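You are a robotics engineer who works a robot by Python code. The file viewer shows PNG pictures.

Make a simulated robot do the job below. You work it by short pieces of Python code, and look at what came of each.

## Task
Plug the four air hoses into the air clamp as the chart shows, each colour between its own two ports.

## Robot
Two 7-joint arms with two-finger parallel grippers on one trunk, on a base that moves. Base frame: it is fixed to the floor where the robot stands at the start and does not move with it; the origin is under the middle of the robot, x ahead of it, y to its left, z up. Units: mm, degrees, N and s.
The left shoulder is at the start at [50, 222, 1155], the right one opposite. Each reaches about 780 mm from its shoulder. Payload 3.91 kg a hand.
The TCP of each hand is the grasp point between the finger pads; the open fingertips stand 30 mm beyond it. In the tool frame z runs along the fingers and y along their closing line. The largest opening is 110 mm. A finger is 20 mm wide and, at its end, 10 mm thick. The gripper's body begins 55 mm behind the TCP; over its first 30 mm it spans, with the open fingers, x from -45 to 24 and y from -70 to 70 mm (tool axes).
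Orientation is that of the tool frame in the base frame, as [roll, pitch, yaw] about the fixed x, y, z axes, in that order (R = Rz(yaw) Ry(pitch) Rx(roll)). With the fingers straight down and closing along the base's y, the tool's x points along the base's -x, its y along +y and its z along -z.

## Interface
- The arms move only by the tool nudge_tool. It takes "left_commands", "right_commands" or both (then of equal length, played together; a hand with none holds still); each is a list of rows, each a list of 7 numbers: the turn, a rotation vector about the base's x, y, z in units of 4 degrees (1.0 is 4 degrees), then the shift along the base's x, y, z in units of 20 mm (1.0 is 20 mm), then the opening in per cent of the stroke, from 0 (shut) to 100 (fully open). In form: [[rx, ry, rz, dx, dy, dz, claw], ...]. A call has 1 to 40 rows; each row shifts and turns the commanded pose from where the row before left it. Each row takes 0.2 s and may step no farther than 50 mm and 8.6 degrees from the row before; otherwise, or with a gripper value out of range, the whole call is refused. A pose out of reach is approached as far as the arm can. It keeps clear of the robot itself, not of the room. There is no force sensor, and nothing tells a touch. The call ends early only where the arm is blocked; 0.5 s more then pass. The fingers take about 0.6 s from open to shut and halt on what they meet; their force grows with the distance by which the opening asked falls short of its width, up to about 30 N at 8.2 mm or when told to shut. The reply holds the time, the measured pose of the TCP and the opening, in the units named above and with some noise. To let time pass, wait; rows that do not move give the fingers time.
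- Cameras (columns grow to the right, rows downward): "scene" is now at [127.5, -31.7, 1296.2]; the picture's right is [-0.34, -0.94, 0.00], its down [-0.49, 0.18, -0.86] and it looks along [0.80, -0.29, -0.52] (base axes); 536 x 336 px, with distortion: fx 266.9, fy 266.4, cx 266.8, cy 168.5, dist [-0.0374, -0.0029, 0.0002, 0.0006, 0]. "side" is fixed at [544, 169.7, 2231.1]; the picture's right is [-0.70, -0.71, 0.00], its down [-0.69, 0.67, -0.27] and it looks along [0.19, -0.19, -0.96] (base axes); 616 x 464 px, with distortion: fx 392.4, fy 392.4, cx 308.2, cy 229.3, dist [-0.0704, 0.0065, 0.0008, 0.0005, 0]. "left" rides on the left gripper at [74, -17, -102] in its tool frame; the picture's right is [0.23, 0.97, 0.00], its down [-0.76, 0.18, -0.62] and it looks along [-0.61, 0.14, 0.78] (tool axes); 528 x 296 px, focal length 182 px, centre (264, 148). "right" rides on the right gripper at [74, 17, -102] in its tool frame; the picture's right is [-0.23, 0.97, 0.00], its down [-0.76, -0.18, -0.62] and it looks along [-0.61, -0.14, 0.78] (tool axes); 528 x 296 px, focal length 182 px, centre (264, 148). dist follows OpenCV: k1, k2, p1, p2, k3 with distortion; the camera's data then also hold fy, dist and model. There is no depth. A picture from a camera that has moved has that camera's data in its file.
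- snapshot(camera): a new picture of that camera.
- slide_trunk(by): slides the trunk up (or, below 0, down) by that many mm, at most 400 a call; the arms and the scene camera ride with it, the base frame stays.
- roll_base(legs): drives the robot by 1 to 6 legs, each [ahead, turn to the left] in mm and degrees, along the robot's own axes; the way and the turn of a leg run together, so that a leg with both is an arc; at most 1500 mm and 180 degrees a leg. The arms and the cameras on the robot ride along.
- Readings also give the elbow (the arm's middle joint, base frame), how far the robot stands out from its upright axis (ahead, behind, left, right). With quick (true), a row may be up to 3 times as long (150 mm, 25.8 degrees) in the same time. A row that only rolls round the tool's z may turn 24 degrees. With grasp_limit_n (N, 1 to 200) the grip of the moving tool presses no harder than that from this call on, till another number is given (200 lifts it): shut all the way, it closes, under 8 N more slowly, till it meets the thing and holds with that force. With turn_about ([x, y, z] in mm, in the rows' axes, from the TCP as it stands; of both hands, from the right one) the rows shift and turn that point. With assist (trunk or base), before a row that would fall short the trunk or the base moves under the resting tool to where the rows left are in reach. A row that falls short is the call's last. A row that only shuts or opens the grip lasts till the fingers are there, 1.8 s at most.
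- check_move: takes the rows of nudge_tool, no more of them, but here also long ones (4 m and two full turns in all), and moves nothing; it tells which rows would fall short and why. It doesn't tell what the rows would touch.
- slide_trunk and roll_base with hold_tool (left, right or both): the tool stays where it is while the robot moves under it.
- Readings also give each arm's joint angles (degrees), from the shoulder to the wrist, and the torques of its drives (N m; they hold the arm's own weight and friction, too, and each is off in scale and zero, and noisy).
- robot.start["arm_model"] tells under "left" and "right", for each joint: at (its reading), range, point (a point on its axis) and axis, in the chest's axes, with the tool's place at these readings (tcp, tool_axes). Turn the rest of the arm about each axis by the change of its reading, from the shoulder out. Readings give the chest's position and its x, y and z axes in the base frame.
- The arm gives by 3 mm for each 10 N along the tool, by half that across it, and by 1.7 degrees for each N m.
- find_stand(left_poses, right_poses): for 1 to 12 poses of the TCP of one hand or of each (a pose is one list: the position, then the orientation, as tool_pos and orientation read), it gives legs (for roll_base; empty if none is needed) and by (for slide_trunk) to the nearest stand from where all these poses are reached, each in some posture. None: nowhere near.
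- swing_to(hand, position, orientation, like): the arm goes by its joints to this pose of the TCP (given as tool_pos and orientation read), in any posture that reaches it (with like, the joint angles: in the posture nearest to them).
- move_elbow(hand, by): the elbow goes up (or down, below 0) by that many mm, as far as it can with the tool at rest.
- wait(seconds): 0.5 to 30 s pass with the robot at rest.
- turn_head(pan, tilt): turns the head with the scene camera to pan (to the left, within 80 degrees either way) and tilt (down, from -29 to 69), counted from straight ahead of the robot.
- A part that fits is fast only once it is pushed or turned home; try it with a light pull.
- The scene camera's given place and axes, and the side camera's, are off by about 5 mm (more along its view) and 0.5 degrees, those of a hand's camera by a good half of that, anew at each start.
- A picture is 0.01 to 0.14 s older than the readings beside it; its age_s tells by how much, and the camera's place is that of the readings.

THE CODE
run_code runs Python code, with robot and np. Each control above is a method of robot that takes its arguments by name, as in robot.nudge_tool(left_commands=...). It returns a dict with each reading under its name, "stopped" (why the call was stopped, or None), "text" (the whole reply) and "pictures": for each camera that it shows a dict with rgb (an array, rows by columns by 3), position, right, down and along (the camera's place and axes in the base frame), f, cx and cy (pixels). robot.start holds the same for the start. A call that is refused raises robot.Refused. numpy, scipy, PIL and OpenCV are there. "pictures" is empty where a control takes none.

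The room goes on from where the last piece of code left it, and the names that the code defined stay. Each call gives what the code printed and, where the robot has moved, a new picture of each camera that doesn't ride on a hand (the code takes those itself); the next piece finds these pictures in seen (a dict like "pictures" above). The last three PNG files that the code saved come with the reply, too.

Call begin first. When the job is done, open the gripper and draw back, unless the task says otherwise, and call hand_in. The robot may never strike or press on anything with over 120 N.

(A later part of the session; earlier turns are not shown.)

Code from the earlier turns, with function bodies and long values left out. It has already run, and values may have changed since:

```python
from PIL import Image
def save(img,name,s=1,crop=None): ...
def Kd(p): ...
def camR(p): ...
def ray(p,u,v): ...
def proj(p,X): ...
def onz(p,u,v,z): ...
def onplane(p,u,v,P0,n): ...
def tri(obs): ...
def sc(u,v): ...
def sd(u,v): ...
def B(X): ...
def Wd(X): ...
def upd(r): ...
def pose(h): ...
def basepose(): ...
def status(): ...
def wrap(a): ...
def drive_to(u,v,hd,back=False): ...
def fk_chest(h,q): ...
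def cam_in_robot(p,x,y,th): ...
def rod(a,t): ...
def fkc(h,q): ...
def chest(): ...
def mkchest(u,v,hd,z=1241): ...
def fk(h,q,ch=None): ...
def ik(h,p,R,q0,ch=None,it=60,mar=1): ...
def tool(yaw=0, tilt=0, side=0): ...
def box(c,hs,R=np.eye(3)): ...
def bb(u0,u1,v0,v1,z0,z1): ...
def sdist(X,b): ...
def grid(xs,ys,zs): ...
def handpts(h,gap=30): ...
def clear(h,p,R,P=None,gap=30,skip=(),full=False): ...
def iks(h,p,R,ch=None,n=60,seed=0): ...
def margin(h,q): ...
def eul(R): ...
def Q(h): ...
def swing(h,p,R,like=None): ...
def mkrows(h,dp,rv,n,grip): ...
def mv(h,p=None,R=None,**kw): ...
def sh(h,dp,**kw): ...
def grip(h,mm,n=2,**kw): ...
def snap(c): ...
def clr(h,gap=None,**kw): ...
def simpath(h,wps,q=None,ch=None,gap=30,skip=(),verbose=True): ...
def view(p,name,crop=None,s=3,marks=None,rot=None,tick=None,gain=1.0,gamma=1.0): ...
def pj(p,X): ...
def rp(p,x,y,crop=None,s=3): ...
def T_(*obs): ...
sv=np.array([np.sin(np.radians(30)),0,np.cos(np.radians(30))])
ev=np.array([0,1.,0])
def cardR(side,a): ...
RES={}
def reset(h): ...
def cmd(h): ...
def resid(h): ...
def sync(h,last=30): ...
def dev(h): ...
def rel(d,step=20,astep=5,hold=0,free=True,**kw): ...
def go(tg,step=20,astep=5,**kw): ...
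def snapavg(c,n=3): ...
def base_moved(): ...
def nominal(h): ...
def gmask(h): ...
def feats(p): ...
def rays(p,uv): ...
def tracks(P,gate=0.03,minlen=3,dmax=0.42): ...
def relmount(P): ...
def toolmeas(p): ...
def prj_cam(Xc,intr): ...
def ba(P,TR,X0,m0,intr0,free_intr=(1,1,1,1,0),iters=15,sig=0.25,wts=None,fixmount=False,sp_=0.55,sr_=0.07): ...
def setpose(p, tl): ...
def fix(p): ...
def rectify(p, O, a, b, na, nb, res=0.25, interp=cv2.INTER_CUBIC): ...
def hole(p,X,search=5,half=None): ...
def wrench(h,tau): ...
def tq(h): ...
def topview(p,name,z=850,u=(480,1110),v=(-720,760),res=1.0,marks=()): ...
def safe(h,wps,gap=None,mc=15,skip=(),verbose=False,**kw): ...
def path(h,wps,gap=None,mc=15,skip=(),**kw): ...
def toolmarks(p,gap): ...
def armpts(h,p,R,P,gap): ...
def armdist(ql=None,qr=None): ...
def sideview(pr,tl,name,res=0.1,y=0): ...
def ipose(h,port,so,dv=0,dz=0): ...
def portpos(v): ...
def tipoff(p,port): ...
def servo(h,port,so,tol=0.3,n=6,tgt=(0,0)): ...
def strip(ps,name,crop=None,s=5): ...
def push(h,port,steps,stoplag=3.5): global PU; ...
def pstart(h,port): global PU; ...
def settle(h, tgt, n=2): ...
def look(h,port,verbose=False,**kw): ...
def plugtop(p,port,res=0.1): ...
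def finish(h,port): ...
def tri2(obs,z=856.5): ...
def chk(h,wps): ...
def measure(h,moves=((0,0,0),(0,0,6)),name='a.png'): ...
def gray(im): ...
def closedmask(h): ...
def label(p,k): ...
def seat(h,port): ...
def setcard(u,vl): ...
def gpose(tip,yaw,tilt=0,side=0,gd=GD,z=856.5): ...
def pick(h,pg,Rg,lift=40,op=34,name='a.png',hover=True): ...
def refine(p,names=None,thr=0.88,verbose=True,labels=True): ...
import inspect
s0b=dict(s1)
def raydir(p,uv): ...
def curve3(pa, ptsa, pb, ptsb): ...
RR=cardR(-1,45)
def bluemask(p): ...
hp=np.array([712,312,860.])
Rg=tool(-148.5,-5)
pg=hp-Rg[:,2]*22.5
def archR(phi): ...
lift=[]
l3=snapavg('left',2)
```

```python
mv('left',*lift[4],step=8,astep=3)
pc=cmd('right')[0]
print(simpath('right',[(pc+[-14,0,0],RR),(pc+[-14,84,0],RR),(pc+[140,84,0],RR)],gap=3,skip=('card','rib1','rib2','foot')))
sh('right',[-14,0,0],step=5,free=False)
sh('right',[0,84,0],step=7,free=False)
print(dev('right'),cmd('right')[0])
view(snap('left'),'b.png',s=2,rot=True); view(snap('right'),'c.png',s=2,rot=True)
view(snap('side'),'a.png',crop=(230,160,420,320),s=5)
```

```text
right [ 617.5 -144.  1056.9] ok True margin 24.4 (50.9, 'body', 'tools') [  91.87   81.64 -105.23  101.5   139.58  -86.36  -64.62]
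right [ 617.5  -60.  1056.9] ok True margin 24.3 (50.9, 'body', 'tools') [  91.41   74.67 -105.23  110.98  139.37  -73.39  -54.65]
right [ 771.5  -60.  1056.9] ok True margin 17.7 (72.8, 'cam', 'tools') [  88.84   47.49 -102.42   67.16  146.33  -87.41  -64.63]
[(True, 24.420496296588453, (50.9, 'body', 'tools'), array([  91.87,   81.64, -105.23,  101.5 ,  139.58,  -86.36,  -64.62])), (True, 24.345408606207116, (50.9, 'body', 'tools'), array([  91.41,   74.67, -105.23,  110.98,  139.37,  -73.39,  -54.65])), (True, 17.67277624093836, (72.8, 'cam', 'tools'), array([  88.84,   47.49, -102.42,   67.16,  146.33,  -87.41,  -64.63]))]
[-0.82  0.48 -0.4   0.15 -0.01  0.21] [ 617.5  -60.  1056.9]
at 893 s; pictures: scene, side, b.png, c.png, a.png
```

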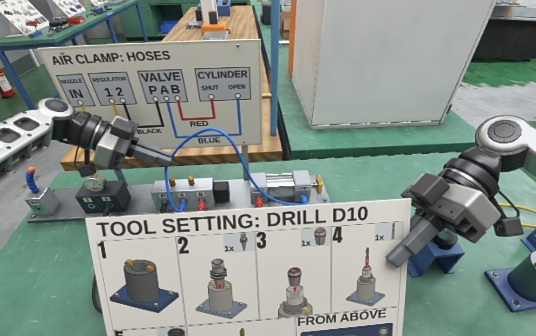

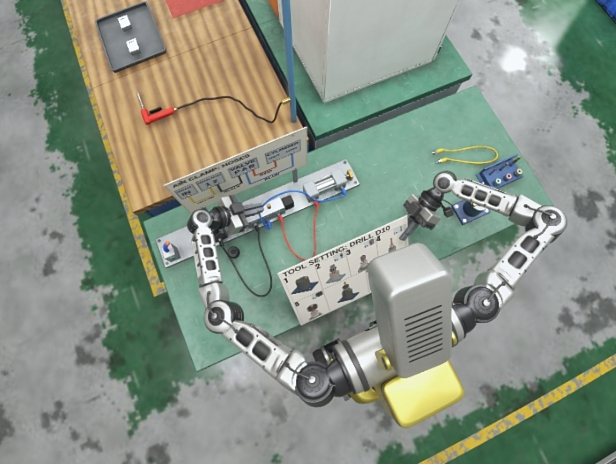

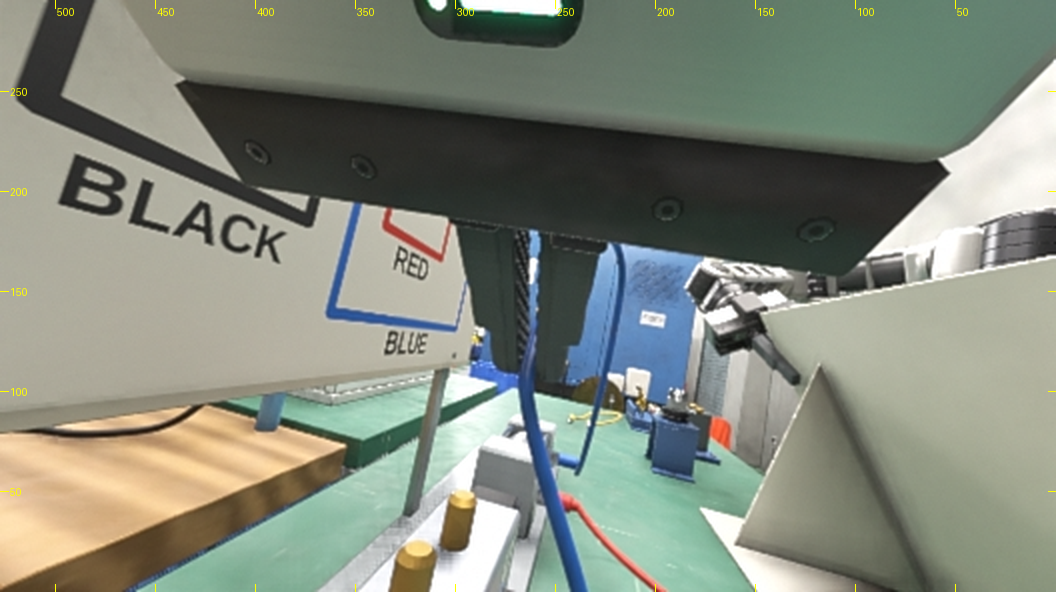

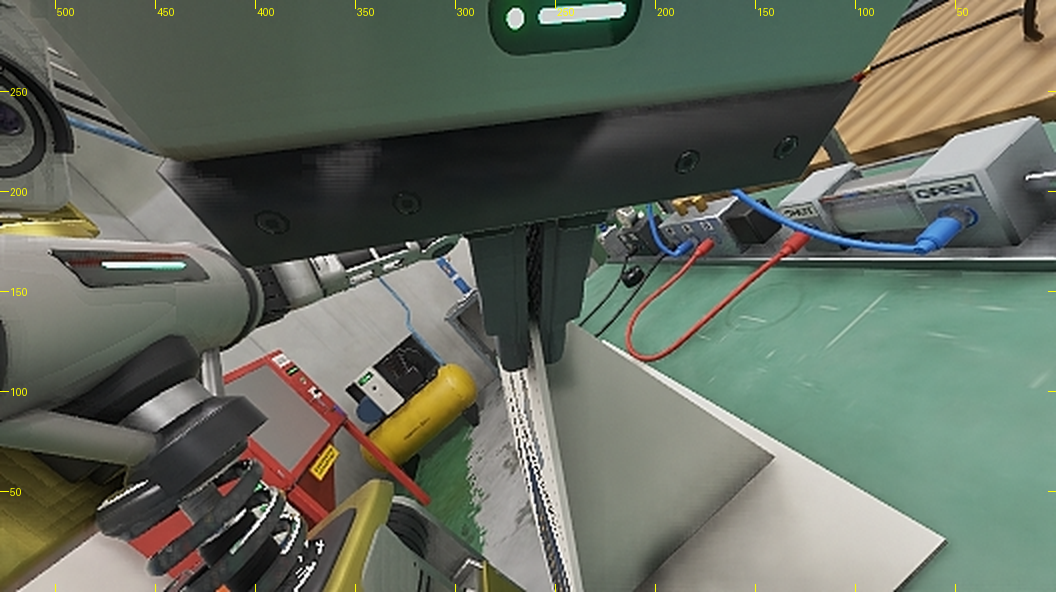

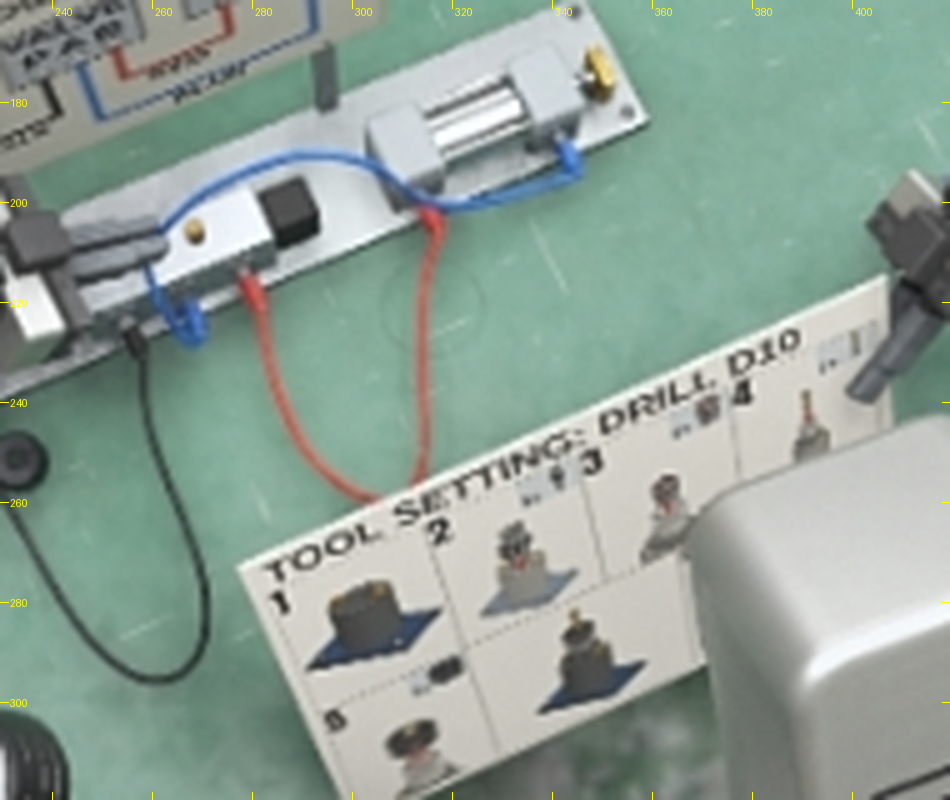

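```python
sh('right',[25,6,0],step=6,free=False)
sh('right',[55,0,0],step=7,free=False)
print(dev('right'),cmd('right')[0])
view(snap('left'),'b.png',s=2,rot=True); view(snap('right'),'c.png',s=2,rot=True)
view(snap('side'),'a.png',crop=(230,160,420,320),s=5)
```

```text
[-0.39 -0.54 -0.5   0.06  0.03  0.71] [ 697.5  -54.  1056.9]
at 897 s; pictures: scene, side, b.png, c.png, a.png
```

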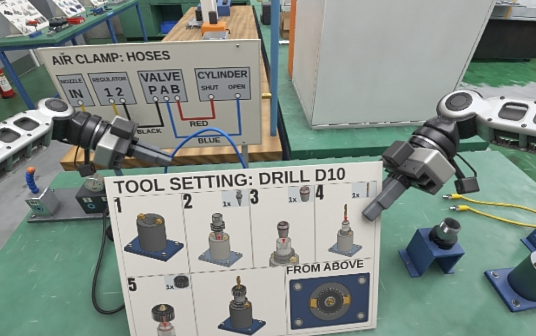

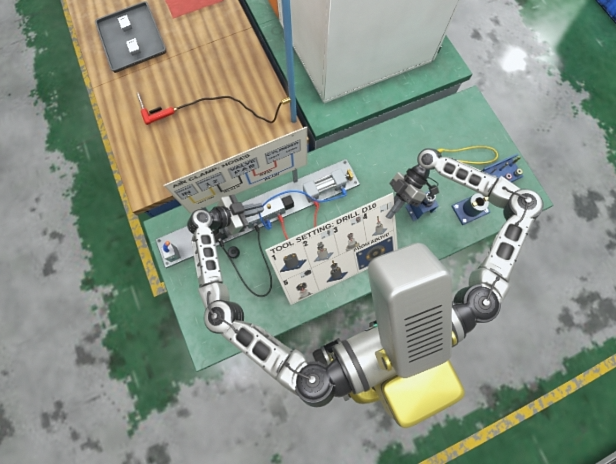

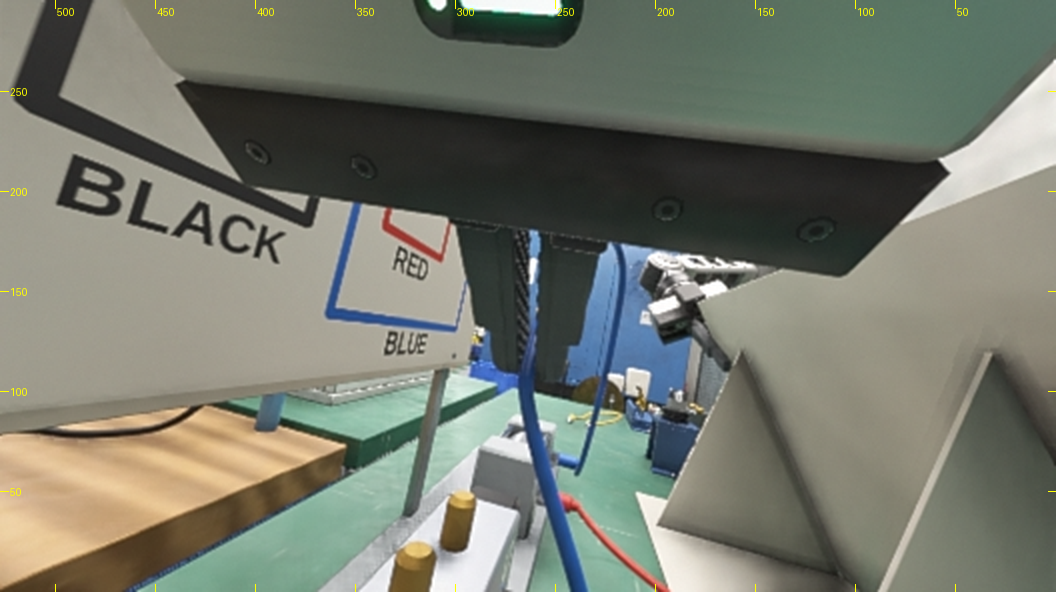

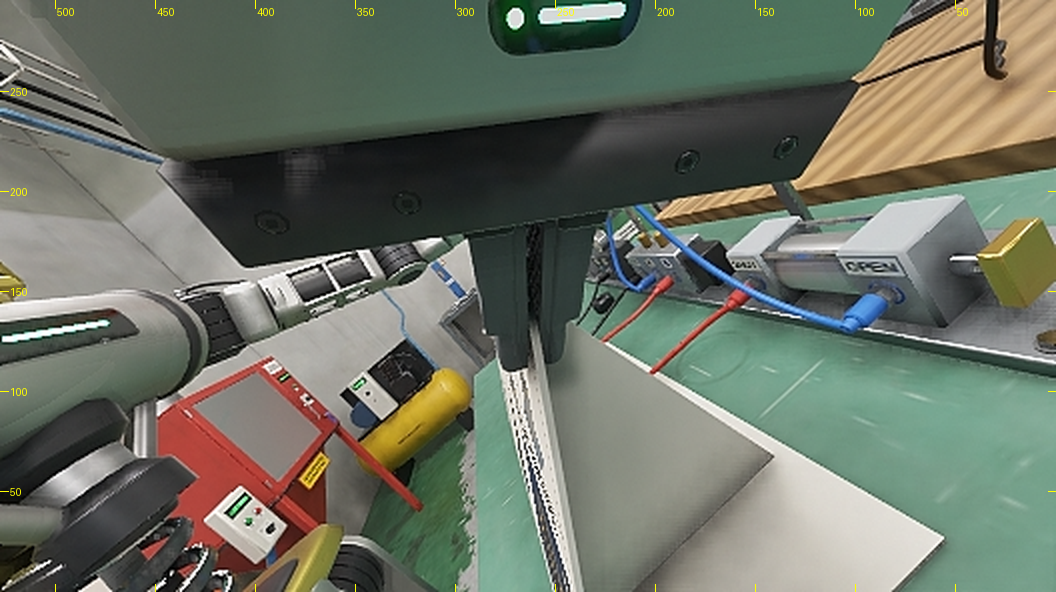

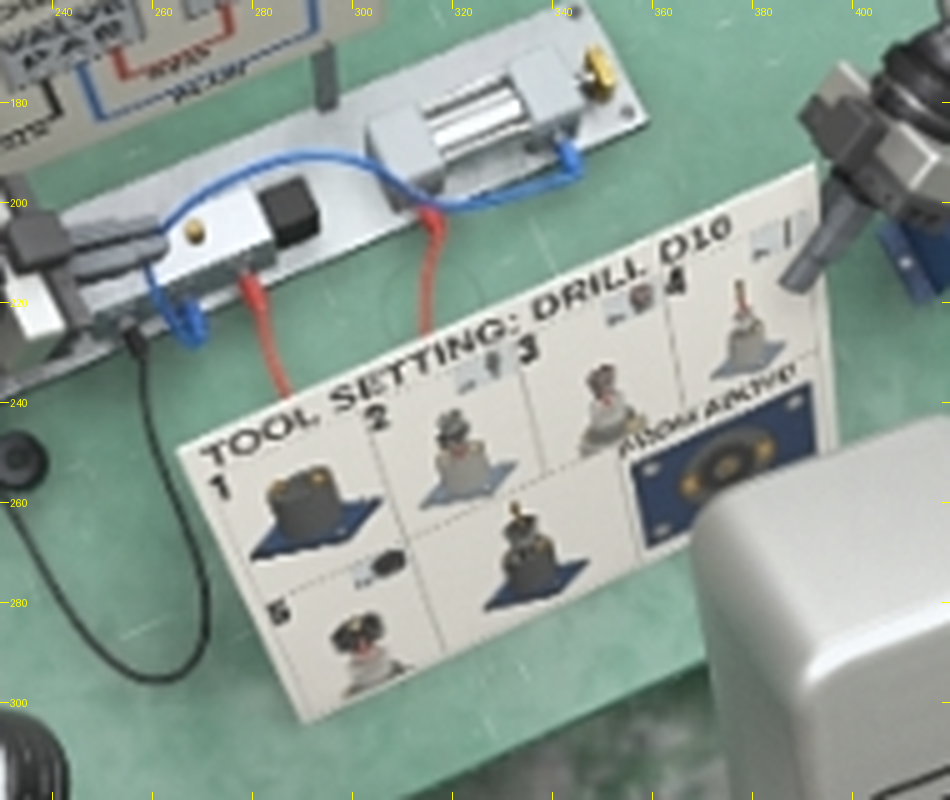

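```python
setcard(643,362); print(clr('left',gap=6))
sh('right',[45,0,0],step=6,free=False)
print(dev('right'),cmd('right')[0])
sh('right',[19,0,0],step=4,free=False)
print(dev('right'),cmd('right')[0])
view(snap('left'),'b.png',s=2,rot=True); view(snap('right'),'c.png',s=2,rot=True)
s1=snapavg('side',2)
ims=[topview(p,None,z=1115,u=(720,860),v=(-120,400),res=0.4) for p in (s0b,s1)]
W=Image.new('RGB',(ims[0].width,ims[0].height*2)); W.paste(ims[0],(0,0)); W.paste(ims[1],(0,ims[0].height)); W.save('a.png')
```

```text
[(17.8, 'body', 'card'), (23.7, 'body', 'hchart'), (50.4, 'cam', 'gauge'), (51.3, 'wrist', 'hchart'), (57.4, 'finger', 'sil')]
[-1.61  0.65  0.6   0.06  0.03  0.71] [ 742.5  -54.  1056.9]
[-1.82  0.85 -0.    0.06  0.03  0.71] [ 761.5  -54.  1056.9]
at 900 s; pictures: scene, side, b.png, c.png, a.png
```

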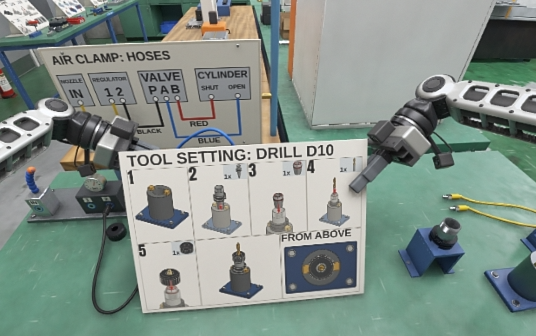

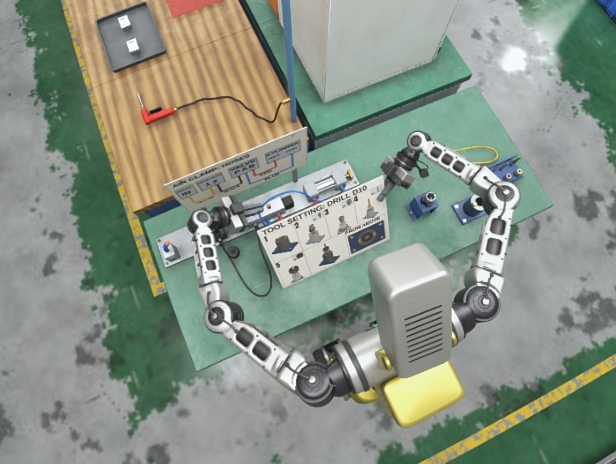

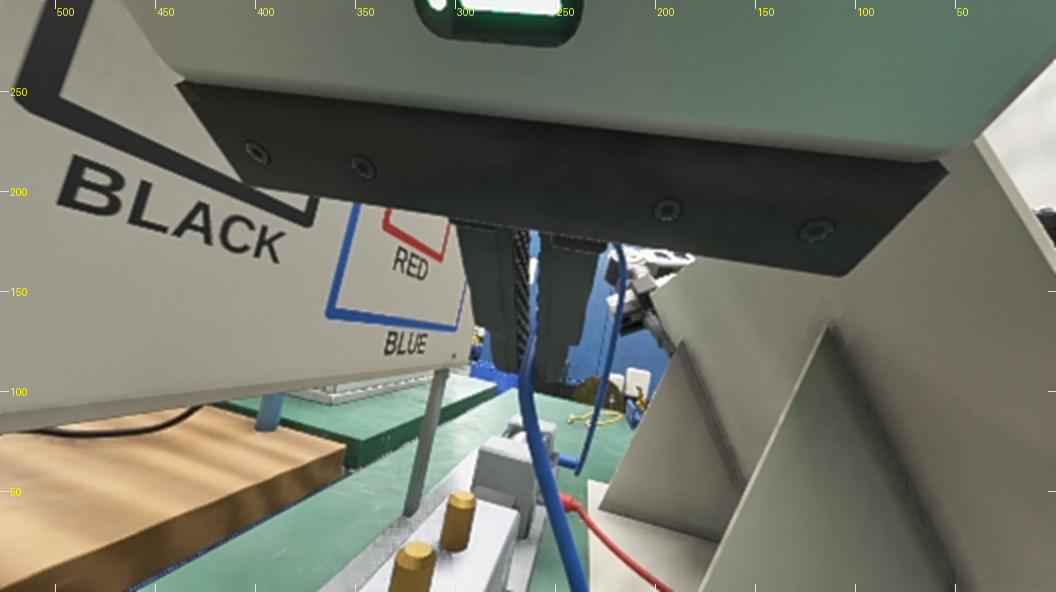

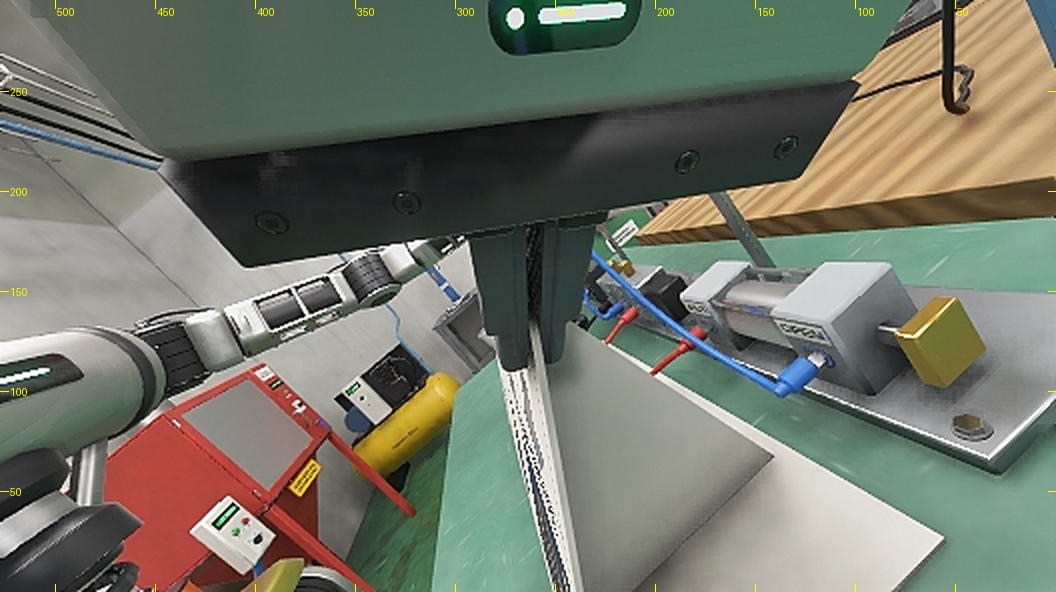

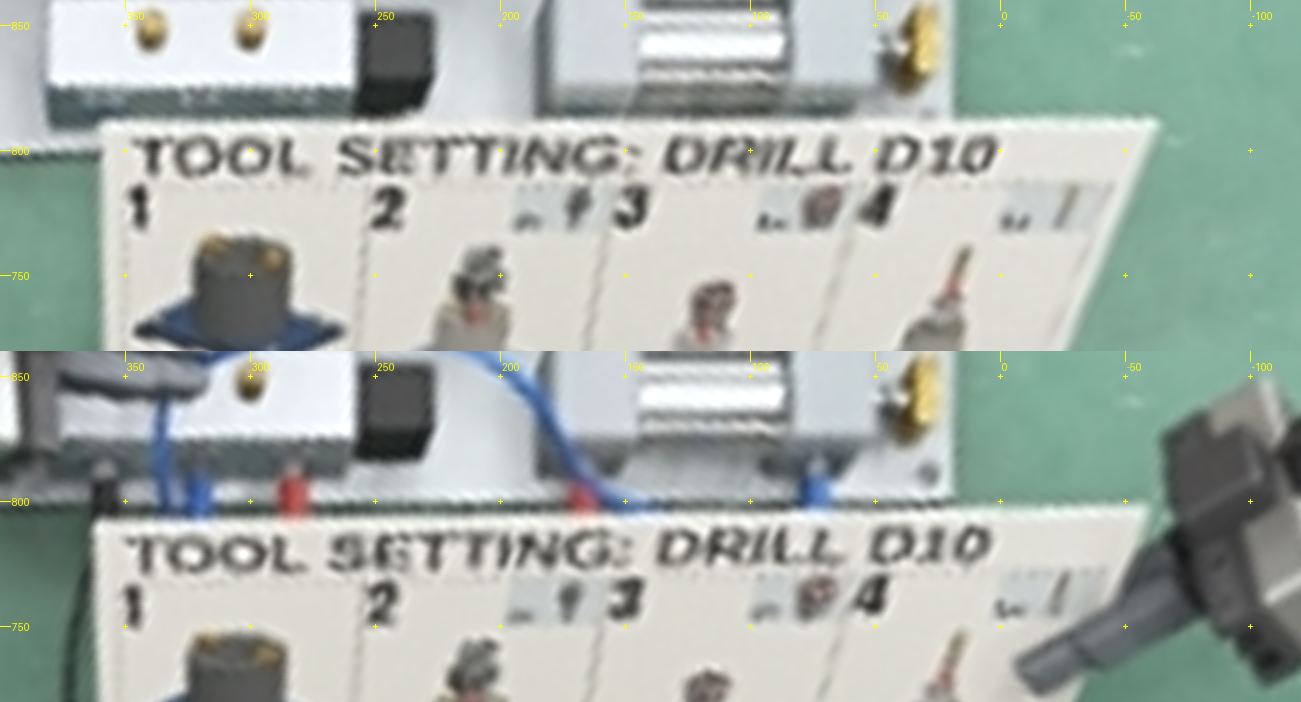

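```python
setcard(640,361)
grip('left',24,n=3)
p,R=cmd('left')
mv('left',p-R[:,2]*35+[-12,10,0],R,step=5)
upd(robot.wait(seconds=1.5))
view(snap('left'),'a.png',s=2,rot=True)
path('left',[(np.array([850,450,1080.]),tool(-90,-45)),(np.array([820,470,1090.]),tool(-90,-35))])
grip('left',90,n=3)
view(snap('left'),'b.png',crop=(130,0,400,170),s=4,rot=True); view(snap('right'),'c.png',s=2,rot=True)
```

```text
OFF left [ 4.1   0.42 -4.4   0.7   0.47 -0.11] t: 906.4
left_tool_pos: [957.1, 127.8, 1075.6]
left_orientation: [-179.4, 44.3, 70.1]
left_finger_gap: 24.0
left_joint angles: [80.4, 43.7, -74.7, 46.9, 123.5, -90.6, -87.9]
left_joint torques: [12.52, 2.04, 4.59, 1.25, 0.73, 0.15, -0.05]
left_elbow: [730.4, 341.1, 1207.7]
right_tool_pos: [694.2, -3
Traceback (most recent call last):
  File "code133", line 7, in <module>
    path('left',[(np.array([850,450,1080.]),tool(-90,-45)),(np.array([820,470,1090.]),tool(-90,-35))])
    ~~~~^^^^^^^^^^^^^^^^^^^^^^^^^^^^^^^^^^^^^^^^^^^^^^^^^^^^^^^^^^^^^^^^^^^^^^^^^^^^^^^^^^^^^^^^^^^^^^
  File "code30", line 16, in path
    for w in safe(h,wps,gap,mc,skip): mv(h,*w,**kw)
                                      ~~^^^^^^^^^^^
RuntimeError: not reached
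at 906 s; pictures: scene, side, a.png
```

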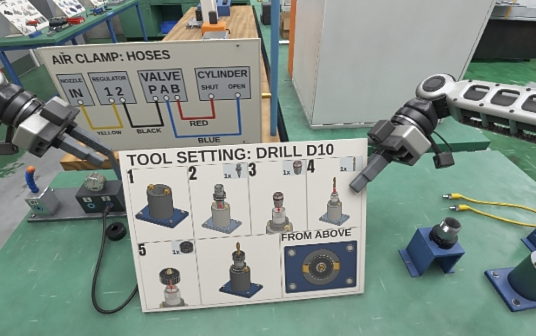

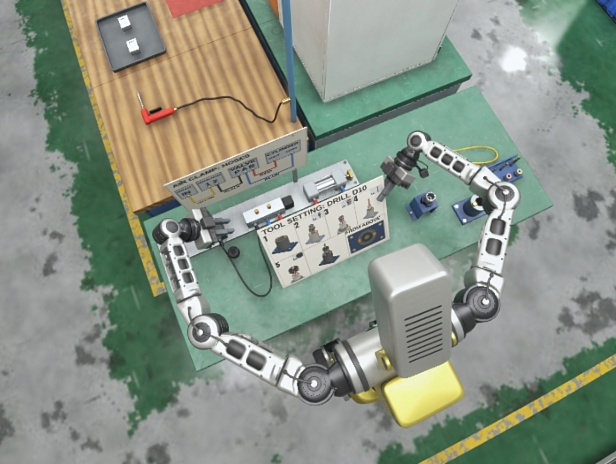

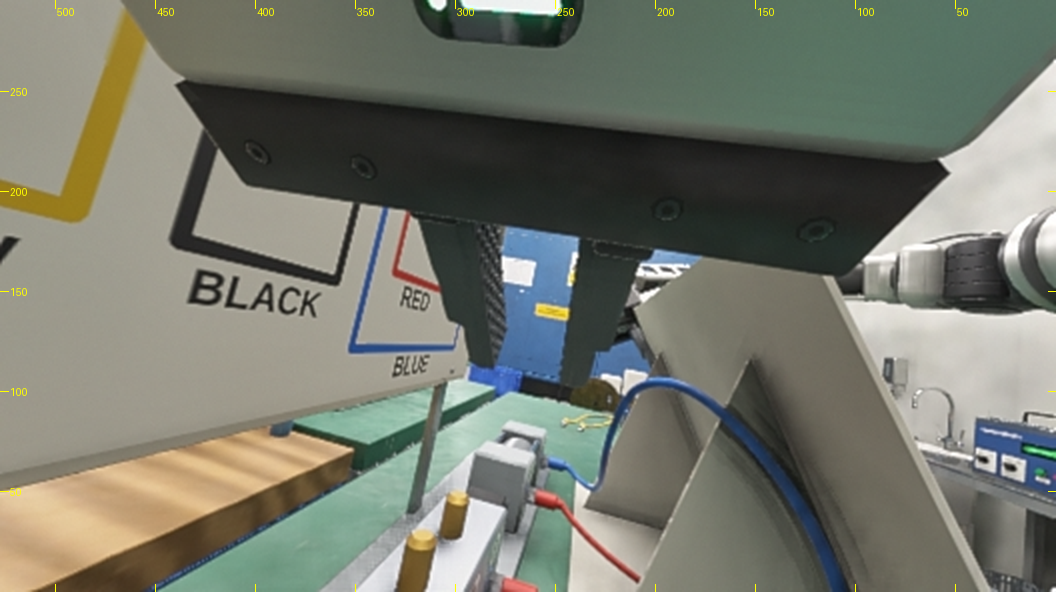

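```python
RES['left'].append(resid('left')); sync('left',3)
path('left',[(np.array([810,480,1060.]),tool(-92,-40))])
grip('left',100,n=3)
view(snap('left'),'b.png',crop=(130,0,400,170),s=4,rot=True); view(snap('right'),'c.png',s=2,rot=True)
```

```text
at 909 s; pictures: scene, side, b.png, c.png
```

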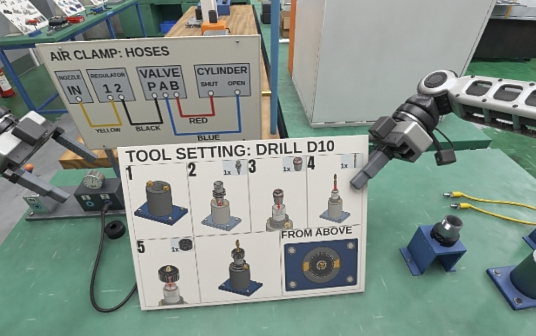

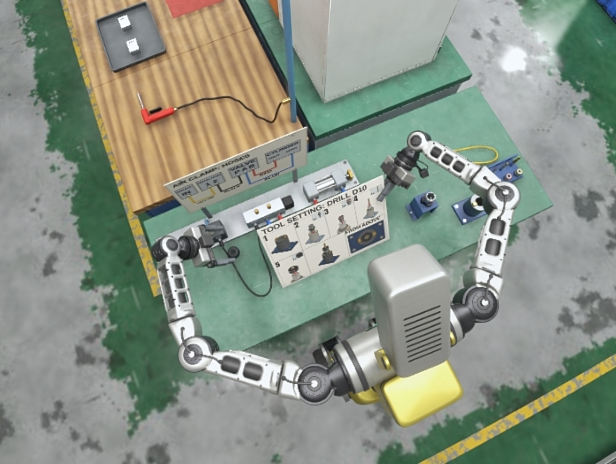

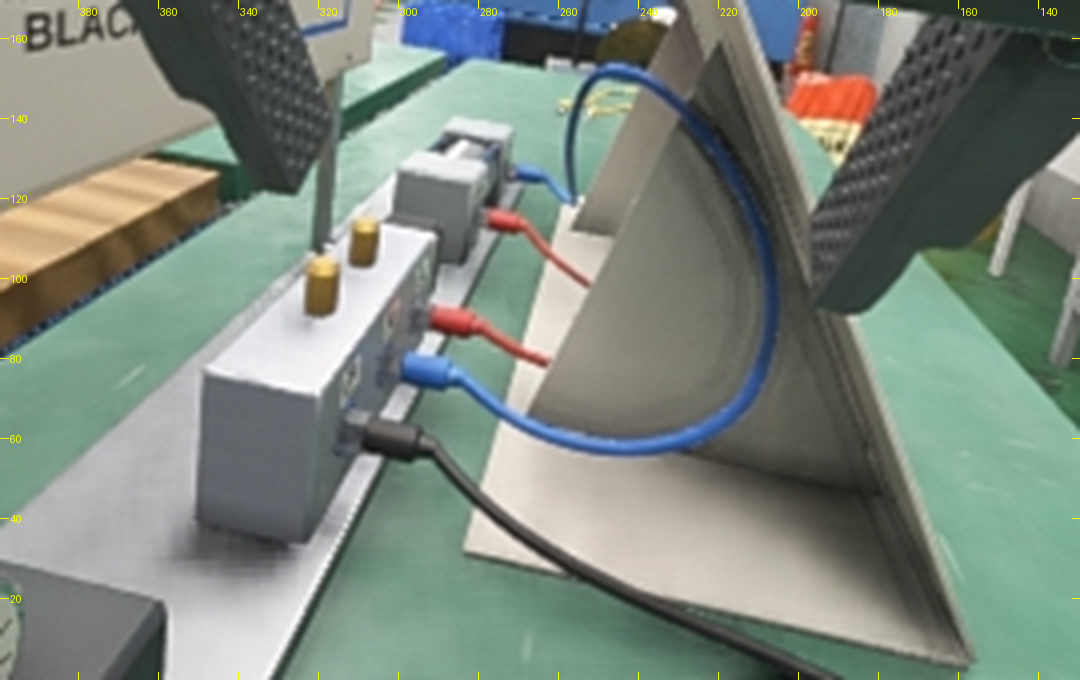

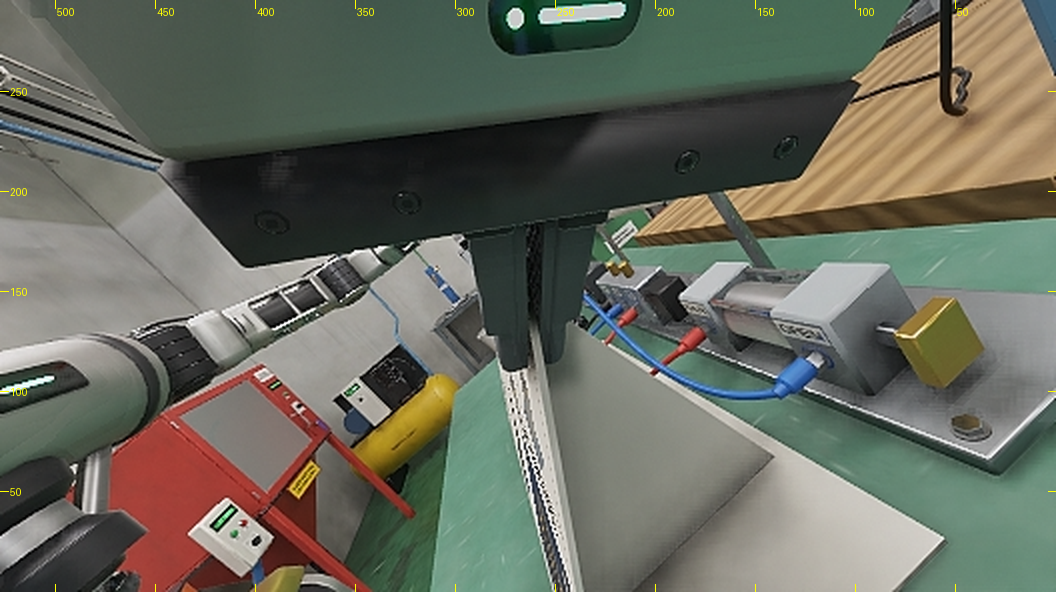

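```python
grip('right',50,n=3)
sh('right',-ev*45+sv*25,step=10)
sh('right',[0,-40,30])
upd(robot.wait(seconds=5))
s1=snapavg('side',2)
ims=[topview(p,None,z=1115,u=(720,860),v=(-120,400),res=0.4) for p in (s0b,s1)]
W=Image.new('RGB',(ims[0].width,ims[0].height*2)); W.paste(ims[0],(0,0)); W.paste(ims[1],(0,ims[0].height)); W.save('a.png')
view(snap('left'),'b.png',crop=(130,0,400,170),s=4,rot=True)
status()
```

```text
t 917.4 base [296.89 155.16   0.6 ] chest [ 295.43  153.02 1234.  ] trunk [-477.0, 6.0] out [584.0, 293.0, 517.0, 505.0]
left [ 809.89  480.83 1059.  ] x [0.029, 0.765, -0.643] z [-0.018, -0.643, -0.766] gap 99.6 elb [ 522.04  609.23 1209.1 ] q [82.0, 55.4, -81.6, 62.1, 125.1, -87.0, -87.7]
right [ 773.32 -137.43 1108.2 ] x [-0.352, -0.709, -0.612] z [-0.355, 0.705, -0.613] gap 50.1 elb [ 551.89 -286.56 1248.5 ] q [96.1, 51.0, -103.7, 57.5, 147.4, -102.5, -67.8]
at 917 s; pictures: scene, side, a.png, b.png
```

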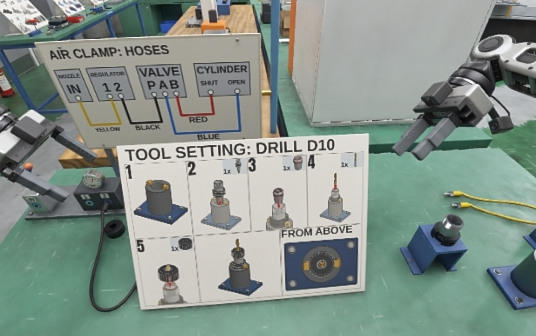

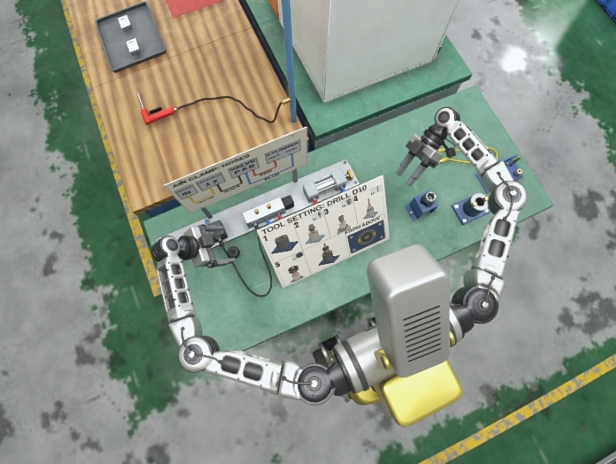

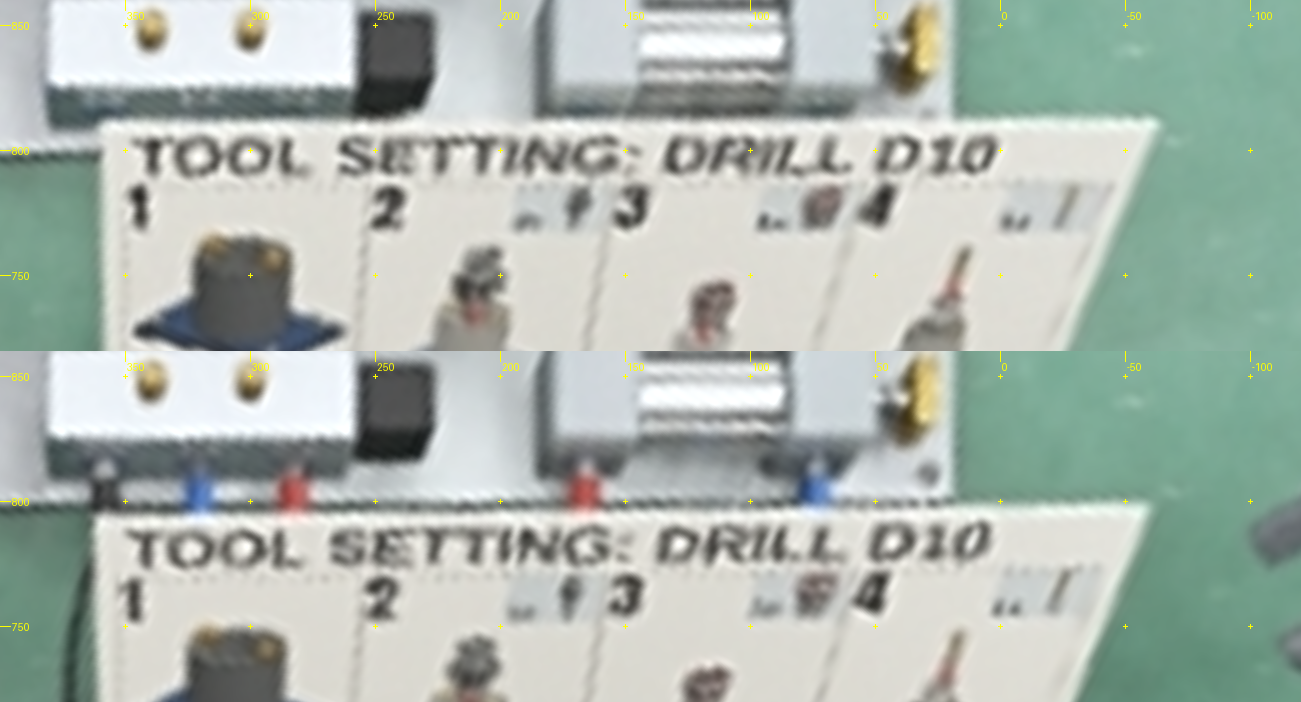

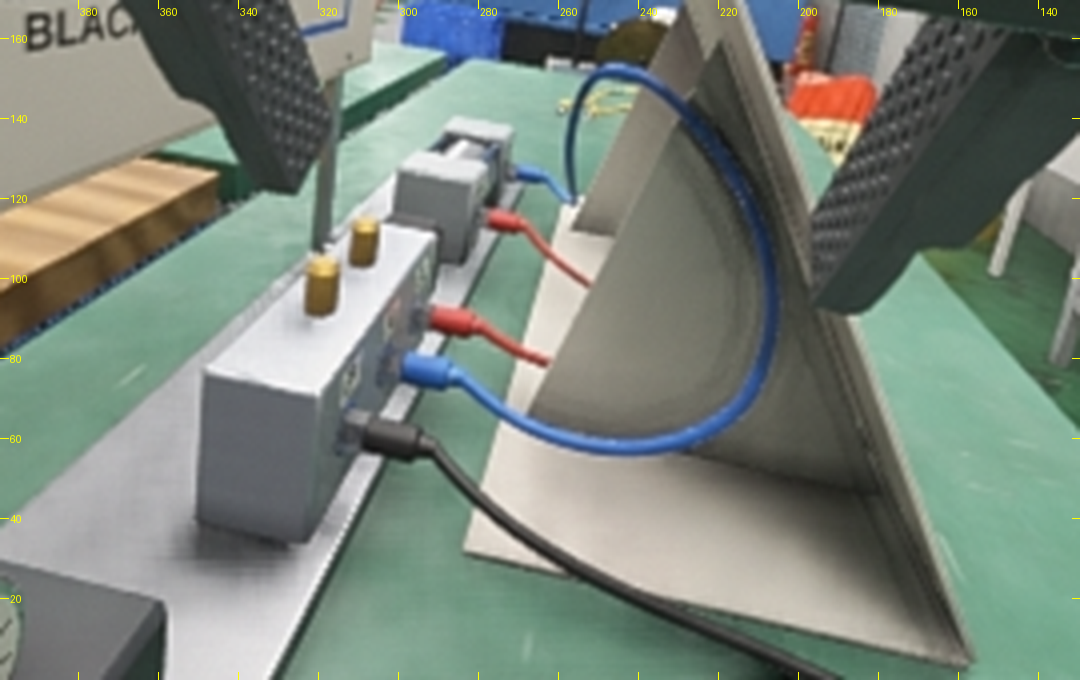

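```python
setcard(641,361)
wl=[(np.array([760,500,1180.]),tool(-70,-30)),(np.array([680,430,1270.]),tool(-25,-35))]
wr=[(np.array([750,-170,1190.]),tool(75,-35)),(np.array([680,-110,1270.]),tool(25,-35))]
simpath('left',wl); simpath('right',wr)
grip('left',60,n=1)
path('left',wl); path('right',wr)
status(); print(armdist())
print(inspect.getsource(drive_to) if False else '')
import dis
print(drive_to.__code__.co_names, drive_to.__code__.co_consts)
```

```text
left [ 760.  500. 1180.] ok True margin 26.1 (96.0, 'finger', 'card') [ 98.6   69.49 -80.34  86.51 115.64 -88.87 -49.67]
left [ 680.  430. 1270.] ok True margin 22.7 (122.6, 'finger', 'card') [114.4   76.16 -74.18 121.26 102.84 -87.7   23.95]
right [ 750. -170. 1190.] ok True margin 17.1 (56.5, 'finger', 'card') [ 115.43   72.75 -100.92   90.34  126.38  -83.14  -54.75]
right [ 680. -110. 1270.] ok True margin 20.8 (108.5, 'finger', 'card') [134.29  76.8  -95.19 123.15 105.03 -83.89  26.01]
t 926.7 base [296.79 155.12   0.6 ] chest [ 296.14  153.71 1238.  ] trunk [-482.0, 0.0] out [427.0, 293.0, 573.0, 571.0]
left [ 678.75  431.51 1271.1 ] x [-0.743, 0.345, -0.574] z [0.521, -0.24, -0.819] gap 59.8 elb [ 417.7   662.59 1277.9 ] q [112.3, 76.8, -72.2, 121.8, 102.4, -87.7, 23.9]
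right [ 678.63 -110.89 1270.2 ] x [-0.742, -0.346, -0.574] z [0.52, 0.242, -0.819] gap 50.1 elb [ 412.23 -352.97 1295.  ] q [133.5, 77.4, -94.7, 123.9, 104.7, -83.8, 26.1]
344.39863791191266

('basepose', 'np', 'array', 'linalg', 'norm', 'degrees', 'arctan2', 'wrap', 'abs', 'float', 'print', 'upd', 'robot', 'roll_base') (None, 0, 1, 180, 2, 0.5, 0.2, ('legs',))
at 927 s; pictures: scene, side
```

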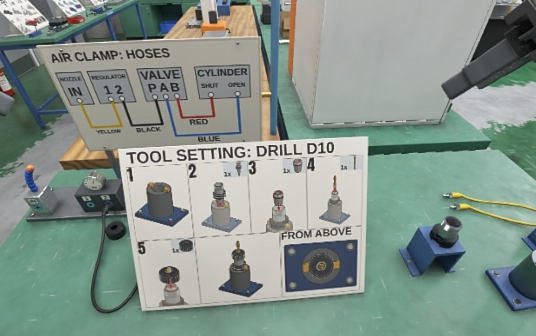

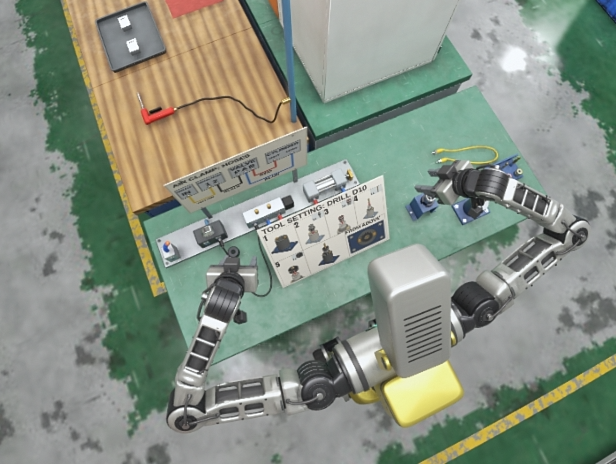

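```python
r=robot.roll_base(legs=[[-200,0]]); upd(r); print(r['stopped'])
drive_to(97,-130,0)
base_moved(); status()
```

```text
None
[[0.0, -89.56548408985967], [281.9238406755381, 0.0], [0.0, 88.96548408985967]]
t 938.1 base [  97.91 -135.21   -0.4 ] chest [  96.43 -135.54 1238.5 ] trunk [-480.0, 2.0] out [427.0, 293.0, 573.0, 571.0]
left [ 487.24  133.02 1272.2 ] x [-0.734, 0.361, -0.575] z [0.515, -0.255, -0.818] gap 59.8 elb [ 230.82  370.92 1276.3 ] q [112.1, 76.7, -72.1, 121.9, 102.3, -87.7, 24.0]
right [ 473.35 -409.01 1268.5 ] x [-0.751, -0.33, -0.572] z [0.525, 0.228, -0.82] gap 50.1 elb [ 203.96 -648.46 1295.4 ] q [133.2, 77.5, -94.5, 124.0, 104.7, -83.8, 26.0]
at 938 s; pictures: scene, side
```

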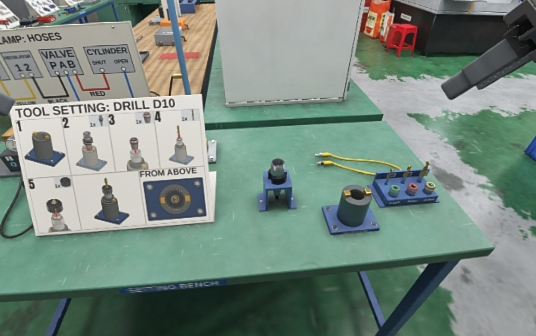

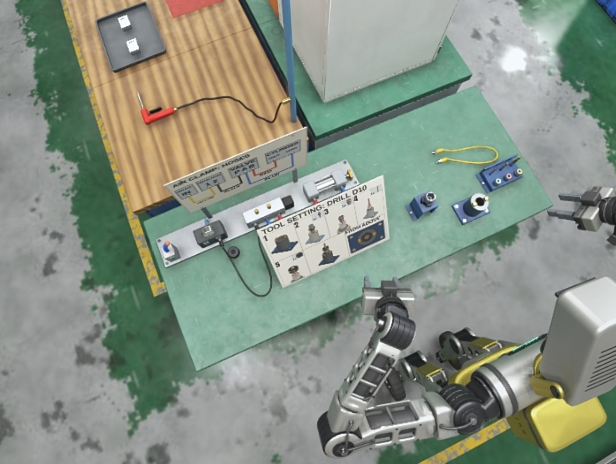

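```python
r=robot.roll_base(legs=[[195,0]]); upd(r); print(r['stopped'])
base_moved(); status()
w=[(np.array([800,-400,1150.]),tool(70,-20)),(np.array([850,-400,1000.]),tool(88,-10))]
simpath('right',w)
grip('right',70,n=1)
path('right',w)
p1=snapavg('right',2)
path('right',[(np.array([870,-410,950.]),tool(88,-10))])
p2=snapavg('right',2)
topview(p1,'a.png',z=856.5,u=(790,930),v=(-480,-320),res=0.18)
topview(p2,'b.png',z=856.5,u=(790,930),v=(-480,-320),res=0.18)
topview(snapavg('scene',2),'c.png',z=853,u=(560,960),v=(-720,-150),res=0.6)
```

```text
None
t 940.0 base [ 288.07 -138.87   -0.5 ] chest [ 290.34 -136.65 1237.9 ] trunk [-480.0, 2.0] out [428.0, 293.0, 573.0, 572.0]
left [ 680.64  130.98 1271.7 ] x [-0.734, 0.361, -0.575] z [0.515, -0.255, -0.818] gap 59.8 elb [ 424.12  365.96 1277.1 ] q [112.1, 76.7, -72.1, 121.9, 102.3, -87.7, 24.0]
right [ 667.61 -411.38 1268.9 ] x [-0.751, -0.33, -0.572] z [0.525, 0.228, -0.82] gap 50.1 elb [ 399.9  -647.86 1295.4 ] q [133.2, 77.5, -94.5, 124.0, 104.7, -83.8, 26.0]
right [ 800. -400. 1150.] ok True margin 22.3 (171.1, 'finger', 'tools') [ 109.95   53.08 -102.32   84.47  114.34  -79.55  -40.63]
right [ 850. -400. 1000.] ok True margin 36.2 (109.9, 'finger', 'tools3') [  93.28   37.76 -107.23   63.62  108.62  -73.37  -66.48]
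at 946 s; pictures: scene, side, a.png, b.png, c.png
```

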